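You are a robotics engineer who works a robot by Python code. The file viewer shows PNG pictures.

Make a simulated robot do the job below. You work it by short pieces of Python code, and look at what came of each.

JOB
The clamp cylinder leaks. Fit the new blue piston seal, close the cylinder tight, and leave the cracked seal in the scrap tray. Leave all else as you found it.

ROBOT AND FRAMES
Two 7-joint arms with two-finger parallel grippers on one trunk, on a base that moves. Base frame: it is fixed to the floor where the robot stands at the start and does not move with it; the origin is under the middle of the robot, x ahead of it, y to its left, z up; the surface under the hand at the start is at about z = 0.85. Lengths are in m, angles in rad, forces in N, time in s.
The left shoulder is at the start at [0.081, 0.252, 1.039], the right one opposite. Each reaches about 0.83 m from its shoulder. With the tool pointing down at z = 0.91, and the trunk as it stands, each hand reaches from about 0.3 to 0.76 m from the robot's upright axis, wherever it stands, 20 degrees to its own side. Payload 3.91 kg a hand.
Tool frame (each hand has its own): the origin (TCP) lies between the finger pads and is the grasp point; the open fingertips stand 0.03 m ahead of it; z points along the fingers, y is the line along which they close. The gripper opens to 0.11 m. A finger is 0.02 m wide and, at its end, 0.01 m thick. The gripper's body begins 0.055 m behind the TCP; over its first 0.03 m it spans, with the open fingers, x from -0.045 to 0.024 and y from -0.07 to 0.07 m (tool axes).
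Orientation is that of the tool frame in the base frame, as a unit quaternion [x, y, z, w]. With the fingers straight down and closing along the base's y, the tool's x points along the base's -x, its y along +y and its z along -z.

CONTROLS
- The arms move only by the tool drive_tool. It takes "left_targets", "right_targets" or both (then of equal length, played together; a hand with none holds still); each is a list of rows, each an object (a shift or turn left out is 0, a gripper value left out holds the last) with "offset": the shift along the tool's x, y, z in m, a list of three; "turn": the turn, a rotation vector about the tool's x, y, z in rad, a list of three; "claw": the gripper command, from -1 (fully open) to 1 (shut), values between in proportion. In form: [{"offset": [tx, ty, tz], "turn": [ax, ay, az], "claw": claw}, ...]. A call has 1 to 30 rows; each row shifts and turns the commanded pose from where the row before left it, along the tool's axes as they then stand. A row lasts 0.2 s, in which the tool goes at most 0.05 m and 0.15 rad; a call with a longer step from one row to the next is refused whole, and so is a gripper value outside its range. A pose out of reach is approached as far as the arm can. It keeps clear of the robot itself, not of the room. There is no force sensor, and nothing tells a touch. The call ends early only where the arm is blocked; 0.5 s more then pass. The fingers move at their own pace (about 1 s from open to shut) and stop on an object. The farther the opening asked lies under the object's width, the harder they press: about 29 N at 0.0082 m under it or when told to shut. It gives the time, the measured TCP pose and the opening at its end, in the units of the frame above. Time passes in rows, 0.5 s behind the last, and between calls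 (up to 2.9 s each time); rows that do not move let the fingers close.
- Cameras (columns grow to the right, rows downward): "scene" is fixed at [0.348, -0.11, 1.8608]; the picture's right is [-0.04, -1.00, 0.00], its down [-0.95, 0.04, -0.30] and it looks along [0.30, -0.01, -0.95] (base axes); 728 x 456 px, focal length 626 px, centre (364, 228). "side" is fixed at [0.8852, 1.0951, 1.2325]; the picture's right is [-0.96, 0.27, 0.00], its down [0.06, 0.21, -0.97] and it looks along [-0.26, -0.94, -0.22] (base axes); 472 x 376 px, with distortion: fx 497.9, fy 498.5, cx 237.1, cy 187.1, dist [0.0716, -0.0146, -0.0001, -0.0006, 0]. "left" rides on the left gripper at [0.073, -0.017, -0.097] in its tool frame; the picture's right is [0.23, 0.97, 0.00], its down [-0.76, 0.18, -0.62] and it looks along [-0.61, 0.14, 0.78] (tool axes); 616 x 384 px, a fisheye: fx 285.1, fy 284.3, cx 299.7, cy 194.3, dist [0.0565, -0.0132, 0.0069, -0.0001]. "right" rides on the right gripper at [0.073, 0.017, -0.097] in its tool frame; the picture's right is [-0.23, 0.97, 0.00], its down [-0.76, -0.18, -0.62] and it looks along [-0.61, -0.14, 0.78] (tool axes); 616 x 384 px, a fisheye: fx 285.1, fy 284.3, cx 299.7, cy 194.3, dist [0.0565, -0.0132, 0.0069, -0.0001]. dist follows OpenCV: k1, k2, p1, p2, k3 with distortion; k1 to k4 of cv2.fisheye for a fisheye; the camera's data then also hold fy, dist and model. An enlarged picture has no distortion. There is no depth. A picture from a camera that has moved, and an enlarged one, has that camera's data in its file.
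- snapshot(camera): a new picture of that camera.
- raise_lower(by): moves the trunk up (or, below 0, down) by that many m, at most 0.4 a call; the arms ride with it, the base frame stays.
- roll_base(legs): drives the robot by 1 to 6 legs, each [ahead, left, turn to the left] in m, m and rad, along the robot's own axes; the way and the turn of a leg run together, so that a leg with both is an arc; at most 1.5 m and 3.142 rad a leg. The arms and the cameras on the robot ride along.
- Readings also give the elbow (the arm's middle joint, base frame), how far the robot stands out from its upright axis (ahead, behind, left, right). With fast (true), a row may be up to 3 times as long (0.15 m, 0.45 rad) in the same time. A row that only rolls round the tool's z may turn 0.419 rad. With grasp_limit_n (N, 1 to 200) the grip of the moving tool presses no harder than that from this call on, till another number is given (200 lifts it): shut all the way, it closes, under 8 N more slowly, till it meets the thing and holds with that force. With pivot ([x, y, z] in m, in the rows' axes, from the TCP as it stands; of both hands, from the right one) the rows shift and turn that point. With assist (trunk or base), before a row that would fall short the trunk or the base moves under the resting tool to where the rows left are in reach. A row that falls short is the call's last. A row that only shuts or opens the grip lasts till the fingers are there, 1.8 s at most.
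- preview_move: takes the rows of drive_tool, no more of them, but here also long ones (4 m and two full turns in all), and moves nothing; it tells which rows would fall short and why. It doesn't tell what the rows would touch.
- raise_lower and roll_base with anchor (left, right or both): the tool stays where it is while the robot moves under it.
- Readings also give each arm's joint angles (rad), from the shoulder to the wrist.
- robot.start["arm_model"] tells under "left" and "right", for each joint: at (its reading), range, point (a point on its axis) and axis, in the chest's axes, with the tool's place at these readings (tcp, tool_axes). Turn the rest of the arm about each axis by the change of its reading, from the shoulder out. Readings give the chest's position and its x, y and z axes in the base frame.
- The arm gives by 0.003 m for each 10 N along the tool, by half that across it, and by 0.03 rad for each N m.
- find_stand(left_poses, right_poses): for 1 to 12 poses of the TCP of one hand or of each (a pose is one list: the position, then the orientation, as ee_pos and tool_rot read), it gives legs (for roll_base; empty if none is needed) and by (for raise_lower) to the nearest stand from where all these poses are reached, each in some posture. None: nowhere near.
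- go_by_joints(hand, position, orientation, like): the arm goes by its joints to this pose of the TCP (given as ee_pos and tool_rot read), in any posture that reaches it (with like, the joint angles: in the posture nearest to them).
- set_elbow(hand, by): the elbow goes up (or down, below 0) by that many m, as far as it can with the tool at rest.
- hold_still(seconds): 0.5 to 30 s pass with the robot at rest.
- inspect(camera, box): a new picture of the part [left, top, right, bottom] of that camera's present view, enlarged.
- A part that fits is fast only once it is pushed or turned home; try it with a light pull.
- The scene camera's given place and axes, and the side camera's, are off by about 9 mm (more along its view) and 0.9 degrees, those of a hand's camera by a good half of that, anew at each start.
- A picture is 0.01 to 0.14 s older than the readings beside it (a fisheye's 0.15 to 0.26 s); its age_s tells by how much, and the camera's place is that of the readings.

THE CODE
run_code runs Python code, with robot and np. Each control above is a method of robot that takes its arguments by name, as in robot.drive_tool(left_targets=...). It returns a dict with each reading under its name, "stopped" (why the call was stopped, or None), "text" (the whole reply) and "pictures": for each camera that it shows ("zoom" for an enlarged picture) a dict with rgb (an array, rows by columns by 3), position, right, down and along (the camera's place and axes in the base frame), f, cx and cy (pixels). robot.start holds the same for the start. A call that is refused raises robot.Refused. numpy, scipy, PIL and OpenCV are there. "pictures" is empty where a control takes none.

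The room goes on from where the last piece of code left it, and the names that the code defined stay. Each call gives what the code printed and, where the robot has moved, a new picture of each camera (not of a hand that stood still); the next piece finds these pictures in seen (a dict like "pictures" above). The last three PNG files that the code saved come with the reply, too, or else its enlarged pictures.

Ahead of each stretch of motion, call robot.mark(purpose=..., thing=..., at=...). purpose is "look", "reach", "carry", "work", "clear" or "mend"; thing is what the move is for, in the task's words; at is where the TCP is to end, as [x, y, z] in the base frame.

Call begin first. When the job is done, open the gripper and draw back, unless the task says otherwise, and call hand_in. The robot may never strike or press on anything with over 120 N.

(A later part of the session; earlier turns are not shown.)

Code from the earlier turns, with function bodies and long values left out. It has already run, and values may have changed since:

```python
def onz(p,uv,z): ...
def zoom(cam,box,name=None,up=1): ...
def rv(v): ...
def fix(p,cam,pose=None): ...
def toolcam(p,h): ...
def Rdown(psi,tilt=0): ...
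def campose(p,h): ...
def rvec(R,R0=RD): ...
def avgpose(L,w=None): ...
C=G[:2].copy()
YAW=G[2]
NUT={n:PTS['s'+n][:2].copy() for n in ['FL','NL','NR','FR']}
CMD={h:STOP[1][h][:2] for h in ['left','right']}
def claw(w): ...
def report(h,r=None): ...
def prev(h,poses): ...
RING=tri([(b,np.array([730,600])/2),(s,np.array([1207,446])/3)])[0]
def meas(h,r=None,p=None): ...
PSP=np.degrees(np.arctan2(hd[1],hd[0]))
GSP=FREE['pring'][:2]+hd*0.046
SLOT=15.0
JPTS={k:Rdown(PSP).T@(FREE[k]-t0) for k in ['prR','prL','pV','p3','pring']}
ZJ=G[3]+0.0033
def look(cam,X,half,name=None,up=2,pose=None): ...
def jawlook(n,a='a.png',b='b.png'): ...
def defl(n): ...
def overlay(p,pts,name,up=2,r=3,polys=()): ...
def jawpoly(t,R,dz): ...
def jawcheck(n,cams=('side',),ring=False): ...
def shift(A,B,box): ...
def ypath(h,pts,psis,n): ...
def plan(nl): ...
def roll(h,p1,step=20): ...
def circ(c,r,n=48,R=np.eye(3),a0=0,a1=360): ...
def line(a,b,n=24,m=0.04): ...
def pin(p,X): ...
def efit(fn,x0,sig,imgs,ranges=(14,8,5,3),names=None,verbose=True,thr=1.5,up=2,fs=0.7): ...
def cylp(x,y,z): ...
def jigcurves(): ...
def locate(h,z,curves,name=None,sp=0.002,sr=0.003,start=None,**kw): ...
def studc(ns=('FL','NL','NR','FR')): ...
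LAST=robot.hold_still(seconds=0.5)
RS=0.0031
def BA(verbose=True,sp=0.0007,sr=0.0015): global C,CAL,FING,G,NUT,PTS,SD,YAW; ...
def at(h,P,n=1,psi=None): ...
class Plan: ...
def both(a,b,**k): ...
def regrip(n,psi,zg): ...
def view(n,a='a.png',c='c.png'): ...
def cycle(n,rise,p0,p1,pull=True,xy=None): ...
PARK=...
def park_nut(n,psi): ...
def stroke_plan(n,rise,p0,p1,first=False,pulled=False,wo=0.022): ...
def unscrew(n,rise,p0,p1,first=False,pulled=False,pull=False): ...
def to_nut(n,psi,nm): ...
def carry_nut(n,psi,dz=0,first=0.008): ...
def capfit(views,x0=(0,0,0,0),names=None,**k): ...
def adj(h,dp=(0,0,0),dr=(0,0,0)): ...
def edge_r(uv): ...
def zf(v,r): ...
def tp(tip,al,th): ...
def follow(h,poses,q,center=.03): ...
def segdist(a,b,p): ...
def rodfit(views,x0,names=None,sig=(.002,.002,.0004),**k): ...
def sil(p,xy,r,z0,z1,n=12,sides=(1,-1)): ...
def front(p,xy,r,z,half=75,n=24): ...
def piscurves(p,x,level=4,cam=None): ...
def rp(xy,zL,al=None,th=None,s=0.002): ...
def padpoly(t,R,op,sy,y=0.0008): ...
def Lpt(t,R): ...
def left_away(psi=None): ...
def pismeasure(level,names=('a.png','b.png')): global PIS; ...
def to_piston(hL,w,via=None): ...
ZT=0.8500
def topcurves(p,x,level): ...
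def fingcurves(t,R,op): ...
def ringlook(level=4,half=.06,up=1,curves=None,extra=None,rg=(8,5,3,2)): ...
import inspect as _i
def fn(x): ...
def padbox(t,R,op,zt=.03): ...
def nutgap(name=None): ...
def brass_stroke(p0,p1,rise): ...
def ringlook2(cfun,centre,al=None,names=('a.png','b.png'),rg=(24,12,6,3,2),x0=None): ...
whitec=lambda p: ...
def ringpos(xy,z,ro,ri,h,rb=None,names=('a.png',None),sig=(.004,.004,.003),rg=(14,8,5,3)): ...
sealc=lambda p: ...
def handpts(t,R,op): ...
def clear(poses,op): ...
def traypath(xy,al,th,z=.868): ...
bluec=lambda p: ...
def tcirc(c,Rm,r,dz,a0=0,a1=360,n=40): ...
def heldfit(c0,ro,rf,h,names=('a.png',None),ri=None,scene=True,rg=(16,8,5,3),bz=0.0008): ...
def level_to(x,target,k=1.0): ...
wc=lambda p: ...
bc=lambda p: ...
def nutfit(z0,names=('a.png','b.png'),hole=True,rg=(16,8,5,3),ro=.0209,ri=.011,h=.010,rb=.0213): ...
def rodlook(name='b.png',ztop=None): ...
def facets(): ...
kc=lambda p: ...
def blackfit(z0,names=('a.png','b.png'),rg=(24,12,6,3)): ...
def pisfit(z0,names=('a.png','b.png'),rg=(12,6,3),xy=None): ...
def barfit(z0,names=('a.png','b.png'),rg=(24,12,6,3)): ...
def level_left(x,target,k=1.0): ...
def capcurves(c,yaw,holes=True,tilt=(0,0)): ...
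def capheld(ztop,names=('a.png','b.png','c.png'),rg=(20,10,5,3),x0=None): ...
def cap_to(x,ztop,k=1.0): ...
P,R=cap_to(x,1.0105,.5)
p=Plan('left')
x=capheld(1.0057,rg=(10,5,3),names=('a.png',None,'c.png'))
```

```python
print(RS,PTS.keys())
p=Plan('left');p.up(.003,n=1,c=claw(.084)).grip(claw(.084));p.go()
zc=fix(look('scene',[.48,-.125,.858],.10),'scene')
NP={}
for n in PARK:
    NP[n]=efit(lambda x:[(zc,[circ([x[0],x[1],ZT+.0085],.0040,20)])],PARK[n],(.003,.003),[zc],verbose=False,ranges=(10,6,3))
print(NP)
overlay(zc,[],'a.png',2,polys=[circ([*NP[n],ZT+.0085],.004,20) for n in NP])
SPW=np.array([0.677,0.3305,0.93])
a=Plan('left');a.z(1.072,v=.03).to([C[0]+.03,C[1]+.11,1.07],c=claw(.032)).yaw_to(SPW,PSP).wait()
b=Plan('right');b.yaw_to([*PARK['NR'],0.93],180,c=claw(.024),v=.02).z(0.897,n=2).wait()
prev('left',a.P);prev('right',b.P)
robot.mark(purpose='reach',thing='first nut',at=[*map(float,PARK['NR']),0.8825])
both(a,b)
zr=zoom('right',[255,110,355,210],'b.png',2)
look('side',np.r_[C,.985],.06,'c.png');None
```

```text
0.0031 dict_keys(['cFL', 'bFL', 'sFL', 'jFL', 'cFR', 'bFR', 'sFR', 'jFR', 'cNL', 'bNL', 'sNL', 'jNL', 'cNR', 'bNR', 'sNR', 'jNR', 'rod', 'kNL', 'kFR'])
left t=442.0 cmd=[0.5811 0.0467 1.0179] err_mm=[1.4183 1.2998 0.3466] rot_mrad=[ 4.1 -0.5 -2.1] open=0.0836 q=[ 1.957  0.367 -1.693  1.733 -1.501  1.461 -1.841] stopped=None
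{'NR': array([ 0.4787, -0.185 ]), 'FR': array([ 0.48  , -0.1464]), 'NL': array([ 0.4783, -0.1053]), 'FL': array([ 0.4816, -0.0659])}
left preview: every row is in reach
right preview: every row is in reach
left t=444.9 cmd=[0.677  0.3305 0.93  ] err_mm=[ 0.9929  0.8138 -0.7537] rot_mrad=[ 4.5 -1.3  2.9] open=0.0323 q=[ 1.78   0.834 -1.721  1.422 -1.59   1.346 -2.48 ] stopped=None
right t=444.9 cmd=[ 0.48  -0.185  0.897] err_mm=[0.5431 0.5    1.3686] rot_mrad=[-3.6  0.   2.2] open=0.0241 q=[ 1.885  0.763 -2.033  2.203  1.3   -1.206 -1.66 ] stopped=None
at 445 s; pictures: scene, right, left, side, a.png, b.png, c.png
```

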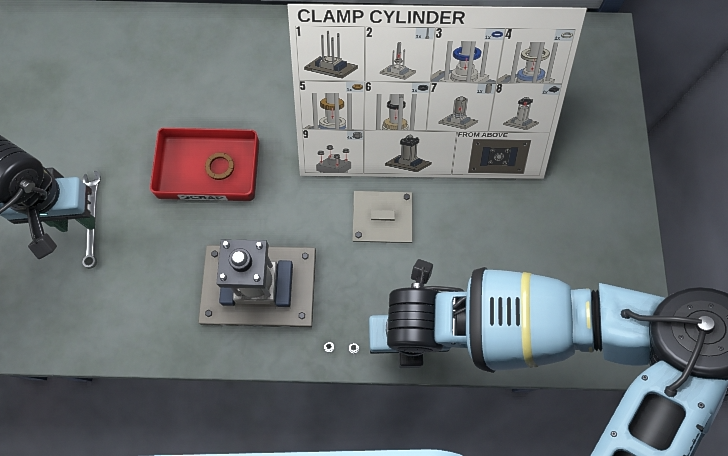

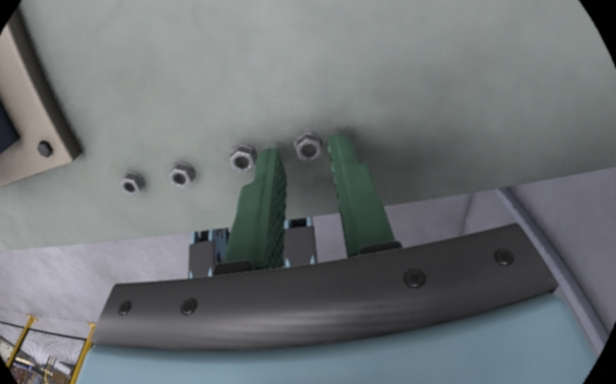

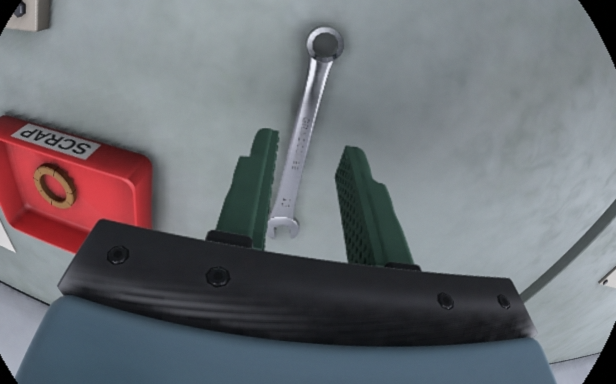

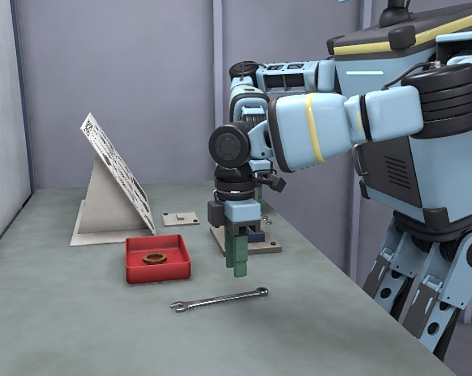

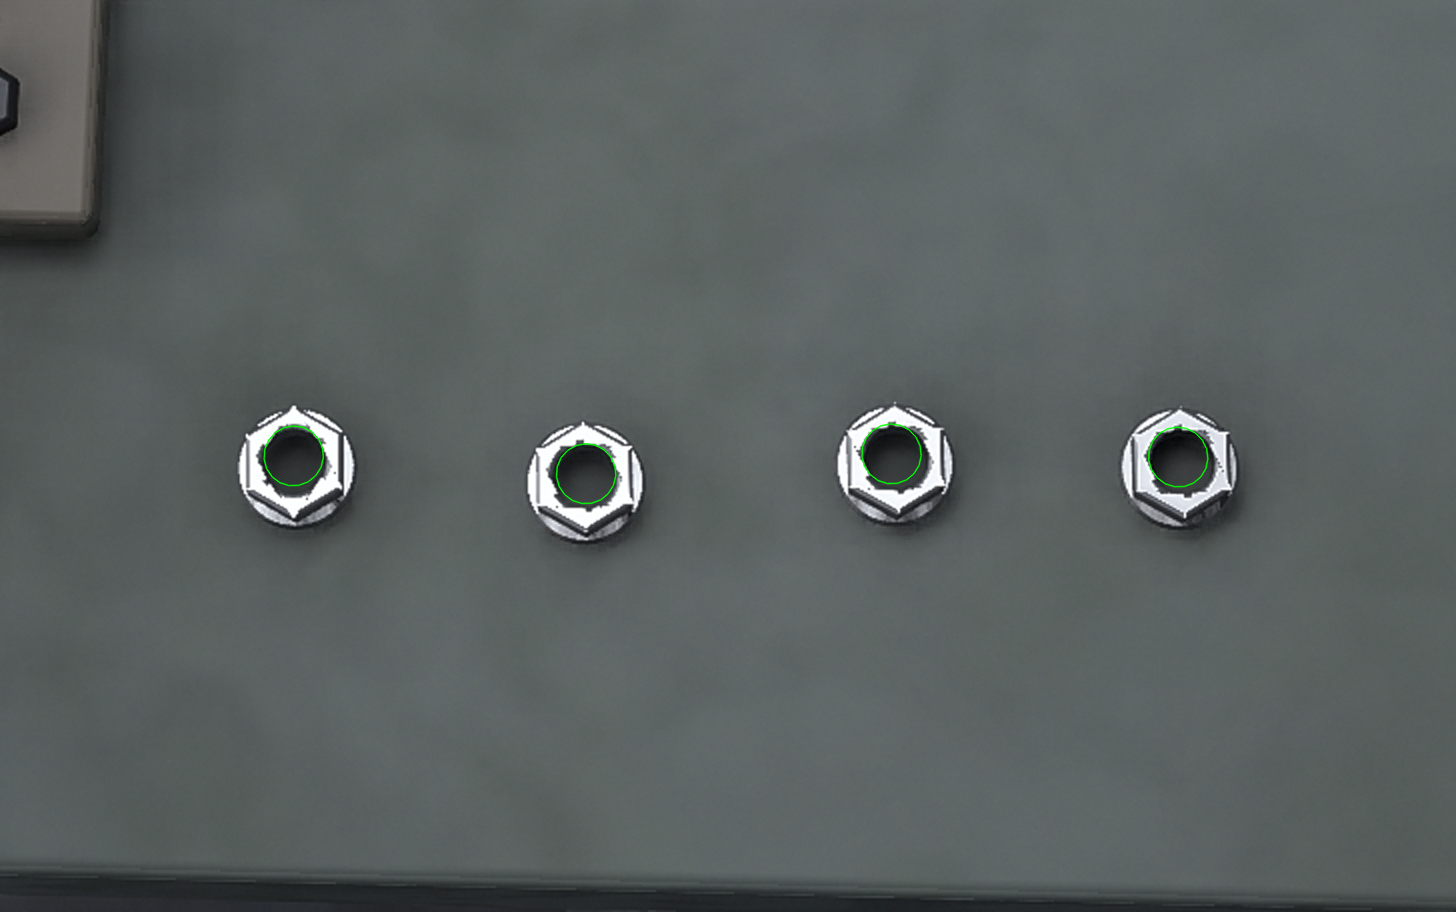

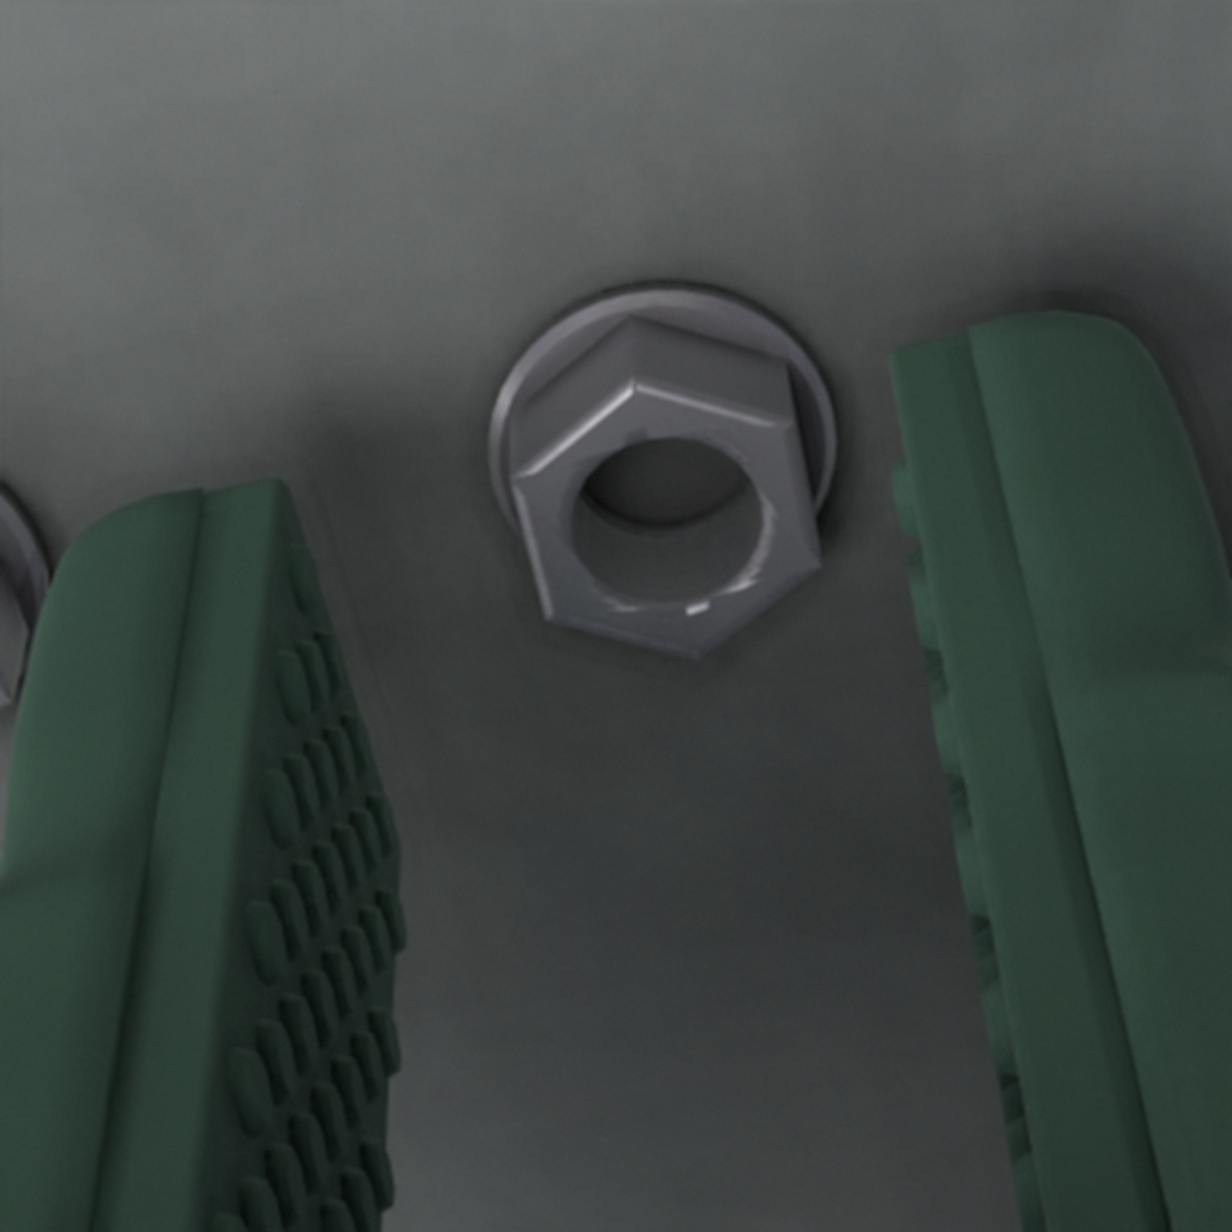

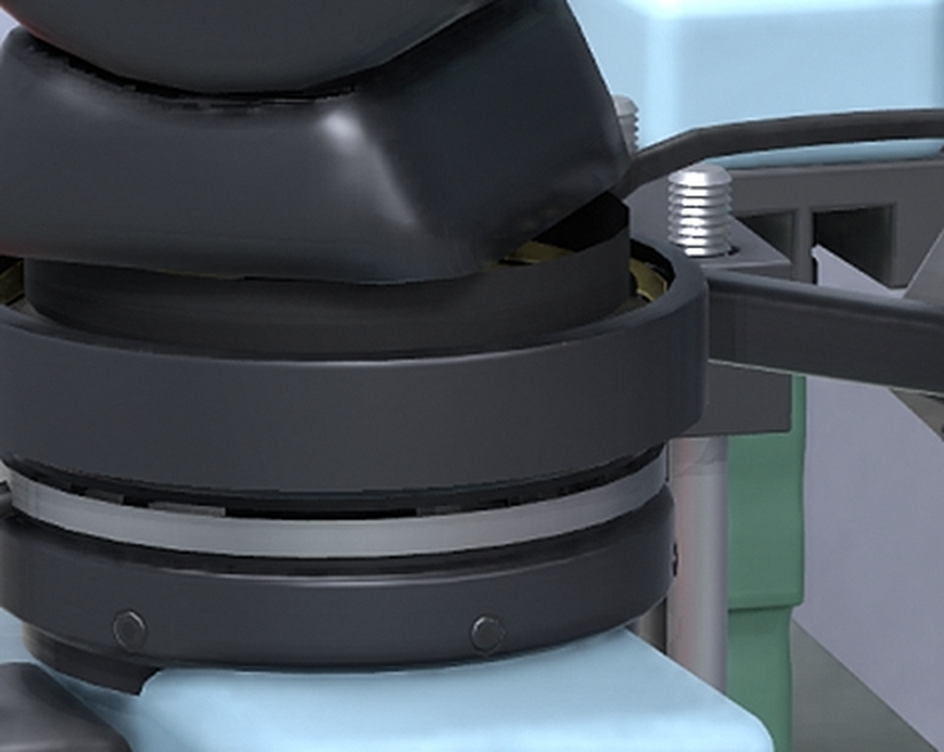

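```python
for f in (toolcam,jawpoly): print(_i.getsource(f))
print(JPTS,SLOT,ZJ)
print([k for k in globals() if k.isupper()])
zl=zoom('left',[230,10,380,260],'a.png',2);zc=look('scene',[.70,.33,.855],.10,'b.png',1)
```

```text
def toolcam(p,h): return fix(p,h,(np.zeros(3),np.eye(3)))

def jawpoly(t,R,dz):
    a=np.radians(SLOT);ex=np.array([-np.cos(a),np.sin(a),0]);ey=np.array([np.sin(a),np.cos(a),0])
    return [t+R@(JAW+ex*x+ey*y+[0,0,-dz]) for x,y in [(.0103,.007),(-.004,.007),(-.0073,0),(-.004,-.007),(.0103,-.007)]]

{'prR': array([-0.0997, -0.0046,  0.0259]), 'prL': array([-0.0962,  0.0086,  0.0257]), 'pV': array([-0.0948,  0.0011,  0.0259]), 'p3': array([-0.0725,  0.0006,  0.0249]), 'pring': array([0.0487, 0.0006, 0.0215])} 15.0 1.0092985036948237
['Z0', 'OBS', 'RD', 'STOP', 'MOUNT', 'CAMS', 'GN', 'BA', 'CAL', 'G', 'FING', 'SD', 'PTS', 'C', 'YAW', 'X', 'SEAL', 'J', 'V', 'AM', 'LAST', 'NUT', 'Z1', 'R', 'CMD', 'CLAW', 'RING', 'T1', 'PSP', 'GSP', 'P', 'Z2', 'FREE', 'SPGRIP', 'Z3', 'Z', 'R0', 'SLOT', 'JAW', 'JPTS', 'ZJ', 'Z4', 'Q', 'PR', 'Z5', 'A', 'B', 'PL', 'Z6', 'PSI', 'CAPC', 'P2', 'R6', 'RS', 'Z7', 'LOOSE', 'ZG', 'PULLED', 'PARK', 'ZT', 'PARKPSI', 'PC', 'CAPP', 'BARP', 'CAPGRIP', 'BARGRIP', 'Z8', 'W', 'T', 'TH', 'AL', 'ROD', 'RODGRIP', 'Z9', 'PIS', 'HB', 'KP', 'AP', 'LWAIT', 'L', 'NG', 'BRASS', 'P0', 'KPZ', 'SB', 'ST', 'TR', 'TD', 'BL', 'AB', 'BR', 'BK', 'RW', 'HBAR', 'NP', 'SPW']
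at 445 s; pictures: a.png, b.png
```

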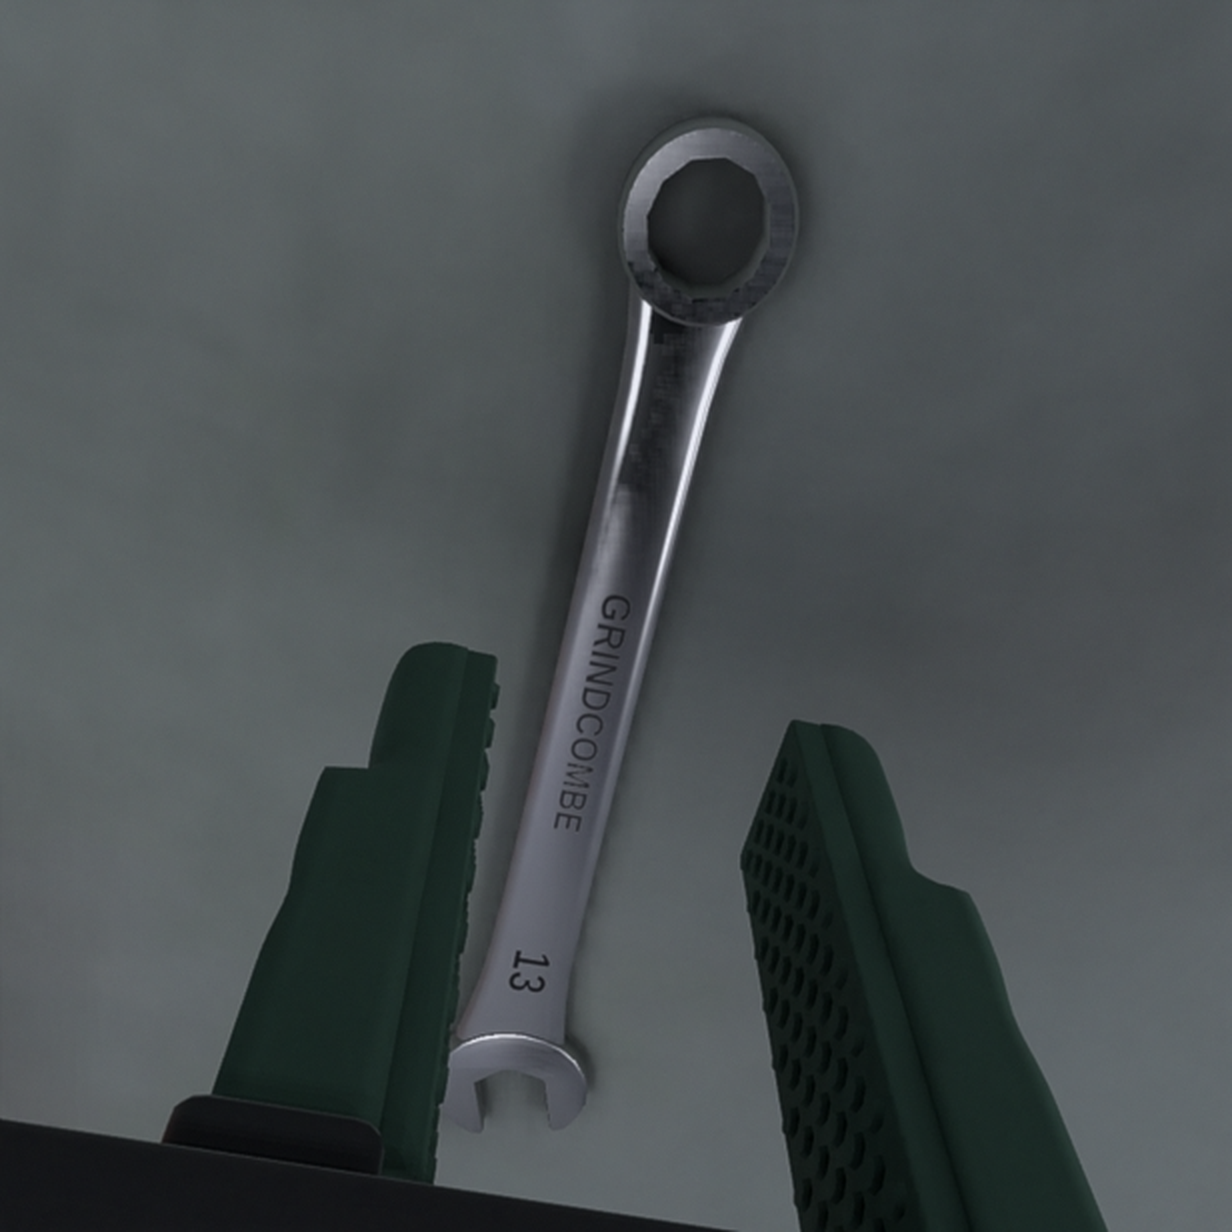

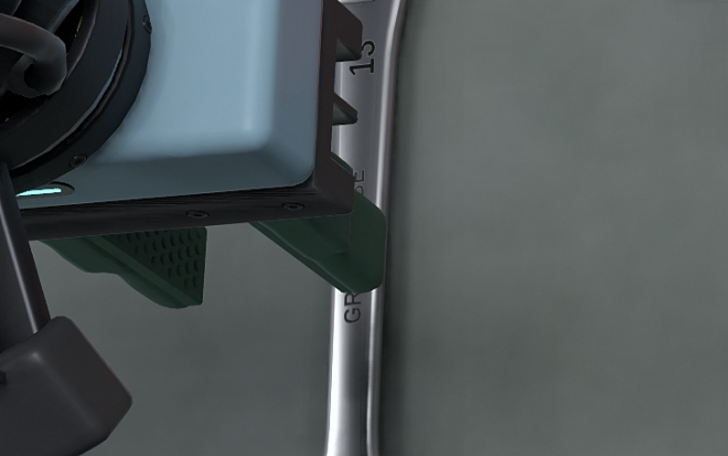

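```python
pl=fix(zl,'left');tl,Rl=campose(zl,'left')
xr=efit(lambda x:[(pl,[circ(x,.0072,24),circ(x,.0105,24)])],onz(pl,np.array([708,226])/2,.8593),(.002,.002,.0003),[zl],names=['a.png'],ranges=(8,4,2))
h1=onz(pl,np.array([511,1036])/2,.8552);h2=onz(pl,np.array([600,700])/2,.854)
print(xr,h1,h2,'dir',np.degrees(np.arctan2(*(h1-xr)[1::-1])),np.degrees(np.arctan2(*(h2-xr)[1::-1])),'hand psi',np.degrees(rvec(Rl,Rdown(0))[2]))
print('ring in tool',Rl.T@(xr-tl),'tl-cmd',(tl-CMD['left'][0])*1e3, 'GSP',GSP,RING)
# nut model
HN=.0085
def hexc(c,yaw,Rm=np.eye(3),r=.0073,m=.12):
    V_=[np.array(c)+Rm@[r*np.cos(yaw+k*np.pi/3),r*np.sin(yaw+k*np.pi/3),0] for k in range(7)]
    return [line(V_[k],V_[k+1],6,m) for k in range(6)]
def nutcurves(p,c,yaw,flange=True,hn=None):
    hn=hn or HN
    cs=hexc(c,yaw)+[circ(c,.0042,24)]
    if flange: cs.append(front(p,c[:2],.0078,c[2]-hn+.0005,70,16))
    return cs
pr=fix(zr,'right');tr,Rr=campose(zr,'right')
x0=onz(pr,np.array([668,518])/2,ZT+HN)
xn=efit(lambda x:[(pr,nutcurves(pr,x[:3],x[3]))],np.r_[x0,0],(.002,.002,.001,.1),[zr],names=['b.png'],ranges=(14,8,4,2))
print(xn,'in tool',Rr.T@(xn[:3]-tr)*1e3,'tr-cmd',(tr-CMD['right'][0])*1e3)
```

```text
efit inliers 26 of 41 / 48
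[0.629  0.3268 0.8593] [0.7652 0.3375 0.8552] [0.6944 0.3332 0.854 ] dir 4.466693628893687 5.552998217905128 hand psi 3.7750227922859945
ring in tool [ 0.049  -0.0011  0.0723] tl-cmd [0.9429 1.2535 1.4883] GSP [0.674  0.3309] [0.6274 0.3275 0.8609]
efit inliers 43 of 62 / 76
[ 0.4795 -0.185   0.8586 -0.0084] in tool [-1.306   1.5207 39.0349] tr-cmd [0.7101 1.5855 0.6706]
at 445 s; pictures: a.png, b.png
```

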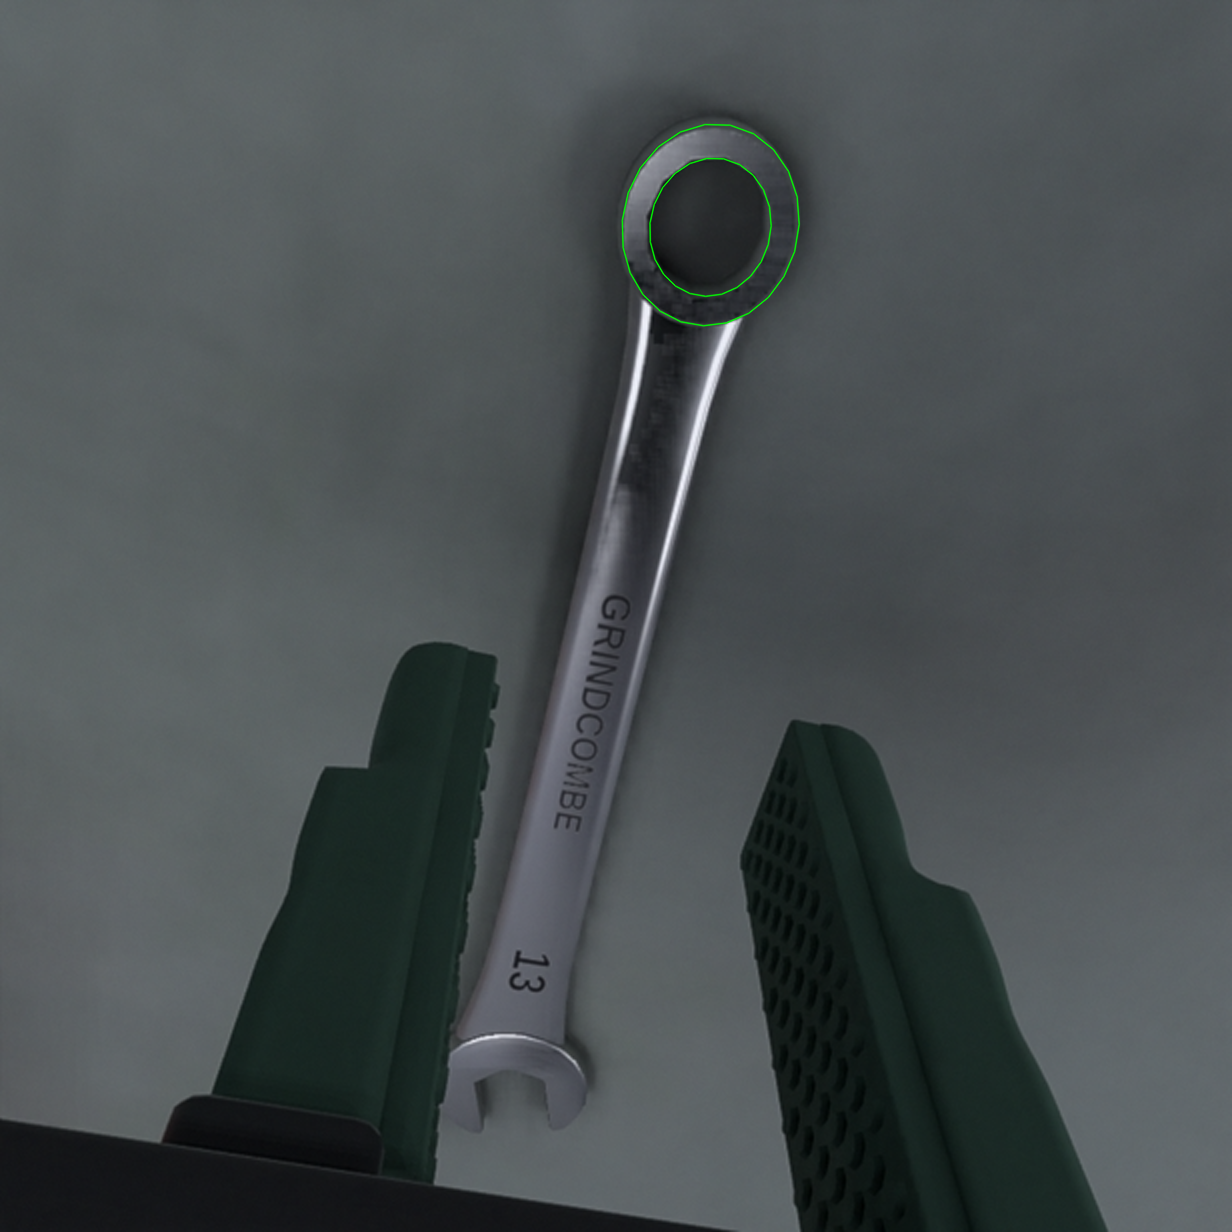

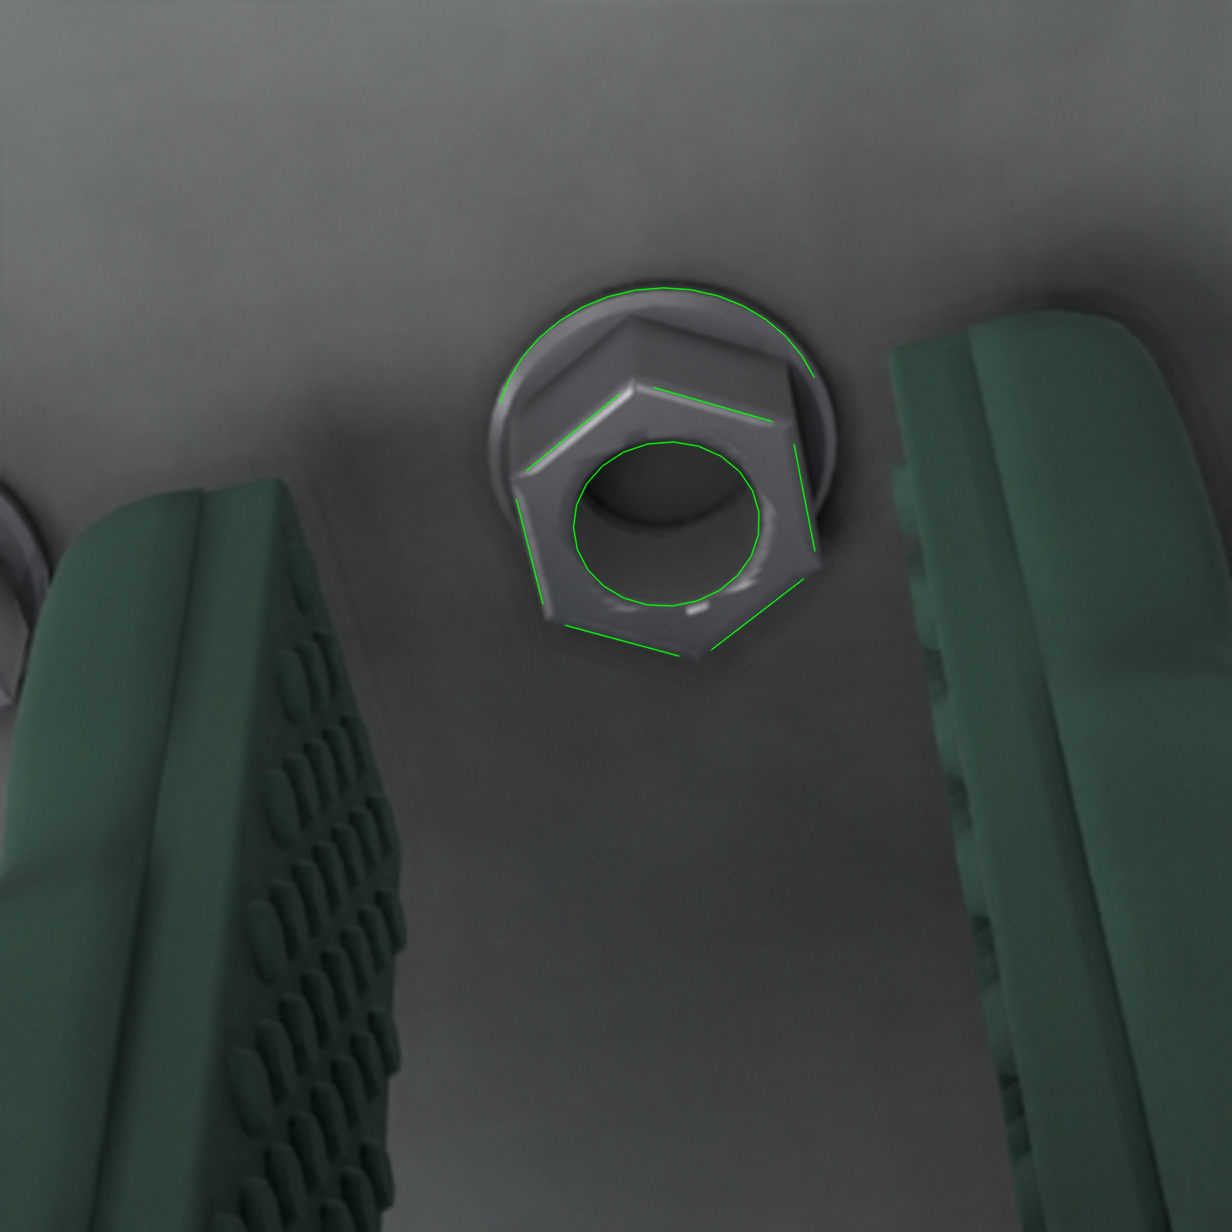

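```python
adj('left',(0,1.0,0));adj('right',(0.3,1.4,0.9))
a=Plan('left');a.yaw_to([.677,.3303,.888],PSP+.3,v=.025).z(.8806,n=1).wait().grip(1)
b=Plan('right');b.wait().to([.479,-.185,.8865],n=1).z(.8826,n=1).wait().grip(1)
both(a,b)
zg=look('side',[.70,.33,.86],.10,'c.png')
robot.mark(purpose='carry',thing='first nut',at=[*map(float,NUT['NR']),1.044])
LW2=np.array([0.50,0.315,1.04])
a=Plan('left');a.up(.03,n=2).yaw_to([.62,.33,.99],-5).yaw_to(LW2,-20)
b=Plan('right');b.up(.02,n=1).yaw_to([.50,-.13,1.03],210).yaw_to([NUT['NR'][0]-.012,NUT['NR'][1]-.03,1.07],240).yaw_to([*NUT['NR'],1.068],250).z(1.053,n=1).wait()
prev('left',a.P);prev('right',b.P)
both(a,b)
def nutheld(names=('a.png','b.png'),x0=(0,0,.024),rg=(14,8,4,2)):
    z=zoom('right',[255,110,355,210]);p=toolcam(z,'right')
    def fn(x):
        c=x[:3];hx=hexc(c,x[3]);return [(p,[hx[0],hx[2],hx[3],hx[5],circ(c,.0042,24),circ(c+[0,0,HN-.0005],.0079,14,a0=-45,a1=45)])]
    x=efit(fn,np.r_[x0,0],(.002,.0005,.0012,.03),[z],names=[names[0]],ranges=rg);print('nut top in tool mm',x[:3]*1e3,np.degrees(x[3]));return x
xt=nutheld()
tt=view('NR',a=None,c='b.png');print('stud in tool',tt[1].T@(PTS['sNR']-tt[0])*1e3)
```

```text
left t=446.3 cmd=[0.677  0.3303 0.8806] err_mm=[ 1.9045 -0.9188  0.08  ] rot_mrad=[ 6.4 -1.1  5.8] open=0.0123 q=[ 1.723  0.799 -1.77   1.367 -1.607  1.248 -2.482] stopped=None
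right t=446.3 cmd=[ 0.479  -0.185   0.8826] err_mm=[ 0.6524 -1.1546  1.0088] rot_mrad=[-0.7 -0.2 -4.5] open=0.0121 q=[ 1.859  0.761 -2.044  2.192  1.262 -1.194 -1.644] stopped=None
left preview: every row is in reach
right preview: every row is in reach
left t=449.1 cmd=[0.5   0.315 1.04 ] err_mm=[ 0.3961 -0.9653 -1.2305] rot_mrad=[6.3 6.5 3.2] open=0.0123 q=[ 2.025  1.232 -1.689  2.22  -1.503  1.564 -2.51 ] stopped=None
right t=449.1 cmd=[0.5576 0.0254 1.053 ] err_mm=[ 0.8016 -1.3882  0.6482] rot_mrad=[ 2.4 -3.3  0.9] open=0.0121 q=[ 2.079  0.159 -1.719  1.655  1.761 -1.438 -2.899] stopped=None
efit inliers 26 of 42 / 62
nut top in tool mm [-0.5278 -0.1518 24.9463] -0.17689294627892788
efit inliers 86 of 104 / 176
right vision-cmd mm [-0.4082 -1.2426  3.3009] mrad [ 1.4281 -1.2264  4.2035]  vision-reading mm [-1.2556  0.0432  2.5238]
stud in tool [ 1.2363 -0.0629 40.3816]
at 449 s; pictures: scene, right, left, side, c.png, a.png, b.png
```

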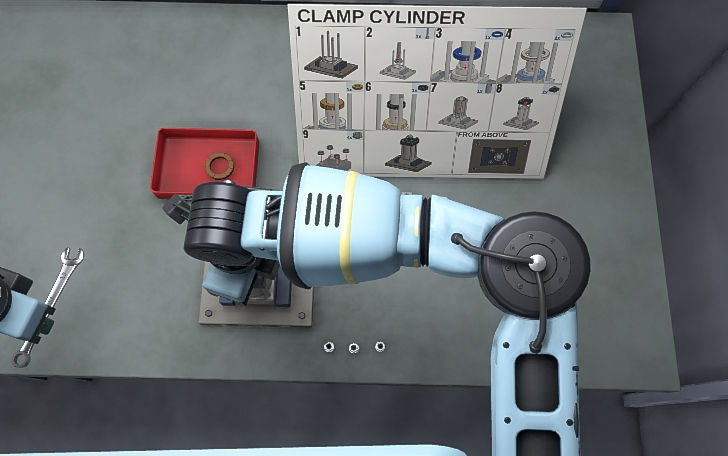

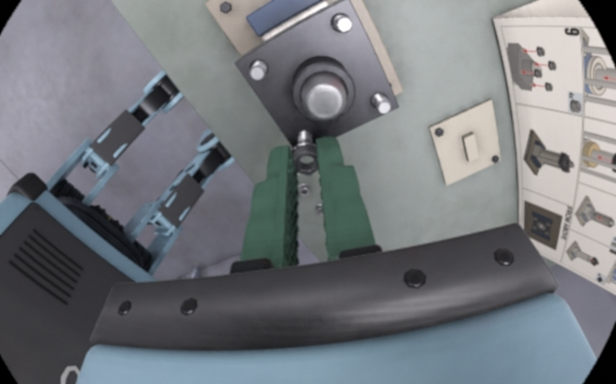

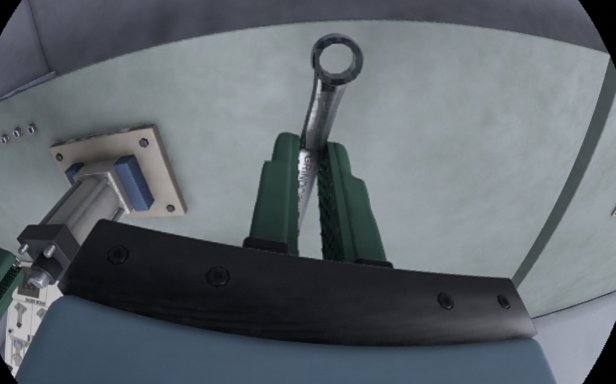

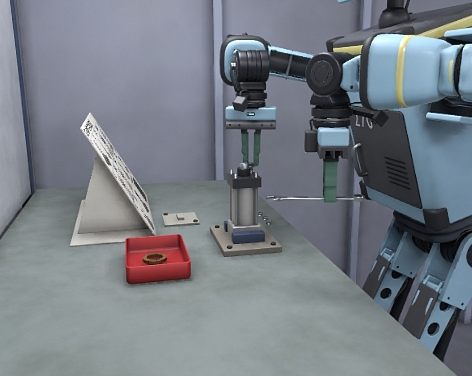

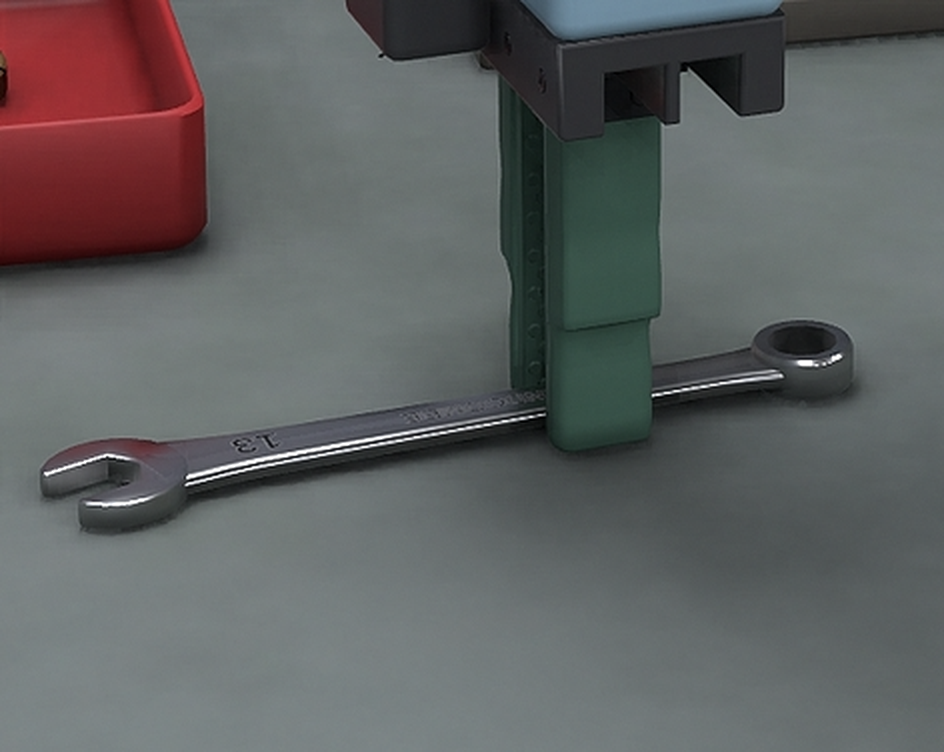

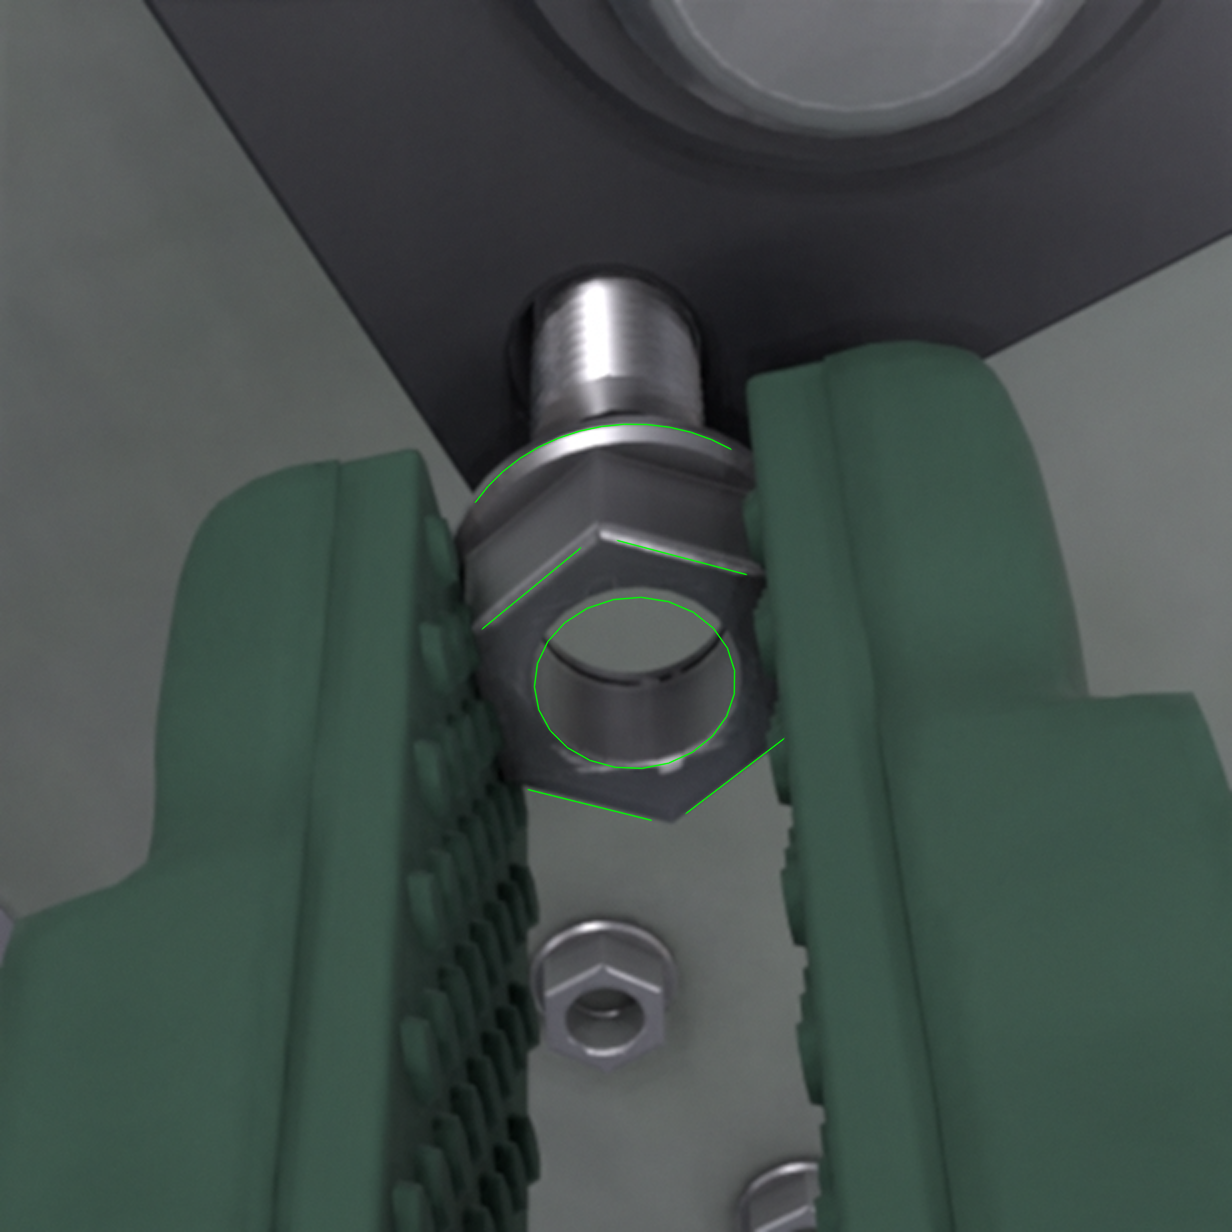

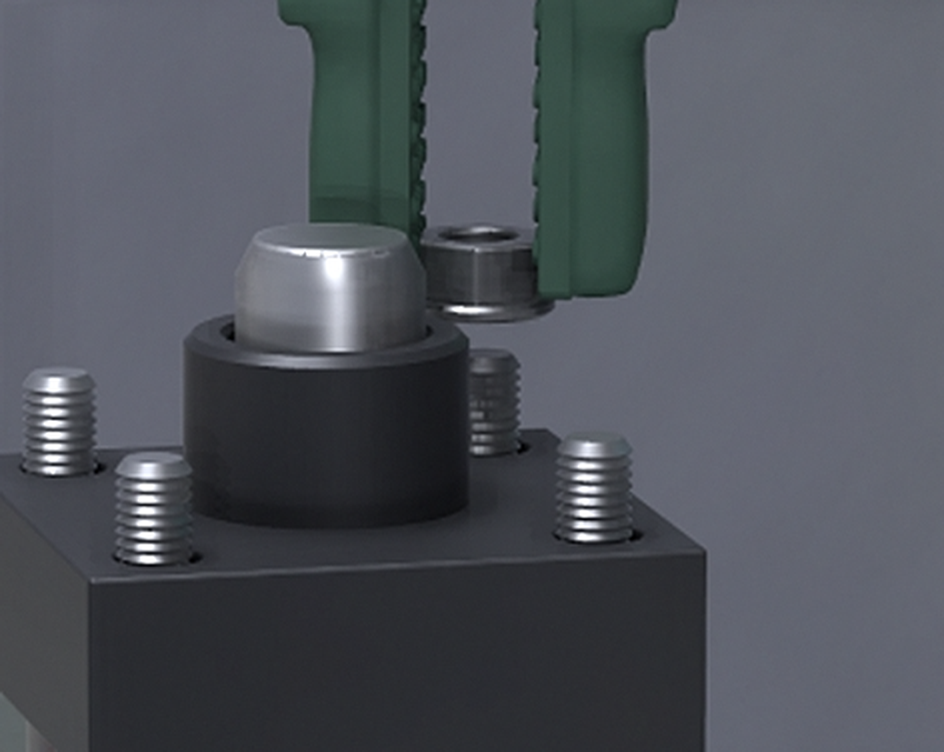

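```python
def capc():
    P=[cylp(sx*.0322,sy*.0322,1.0055) for sx,sy in [(1,1),(-1,1),(-1,-1),(1,-1)]]
    return [line(P[i],P[(i+1)%4],16,.15) for i in range(4)]
def nutjoint(n,names=('a.png','b.png','c.png'),xt=(0,0,.0245),others=None,rg=(12,6,4,2)):
    z1=zoom('right',[200,0,420,200]);z2=zoom('right',[255,110,355,210]);t,R=avgpose([meas('right',p=z1),CMD['right']])
    zs=fix(look('side',t-[0,0,.033],.035),'side');p2=toolcam(z2,'right')
    others=[k for k in NUT if k!=n] if others is None else others
    def fn(x):
        T=(t+x[:3],rv(x[3:6])@R);c=x[6:9];hx=hexc(c,0,r=.0074);cw=T[0]+T[1]@(c+[0,0,HN])
        return [(fix(z1,'right',T),studc(others)+[circ(np.r_[C,1.0338],.0077,24)]+capc()),
                (p2,[hx[0],hx[2],hx[3],hx[5],circ(c,.0043,24),circ(c+[0,0,HN-.0005],.0080,14,a0=-45,a1=45)]),
                (zs,[front(zs,cw[:2],.0078,cw[2],50,14)]+fingtips(zs,*T,LAST['right_opening']))]
    x=efit(fn,np.r_[np.zeros(6),xt],[.002]*3+[.003]*3+[.002,.0004,.0012],[z1,z2,zs],names=list(names),ranges=rg)
    T=(t+x[:3],rv(x[3:6])@R);cw=T[0]+T[1]@(x[6:9]+[0,0,HN])
    print('nut in tool',x[6:9]*1e3,'nut bottom - stud top mm',(cw-PTS['s'+n])*1e3,'hand-cmd',(T[0]-CMD['right'][0])*1e3,rvec(T[1],CMD['right'][1])*1e3);return cw,x[6:9],T
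def fingtips(p,t,R,op): return []
cw,xt,T=nutjoint('NR')
```

```text
efit inliers 131 of 186 / 224
nut in tool [-1.3618 -0.1375 26.4183] nut bottom - stud top mm [-0.883  -2.7709  4.4788] hand-cmd [-0.3087 -1.4265  2.3148] [-3.1524 -0.4864  2.8992]
at 449 s; pictures: a.png, b.png, c.png
```

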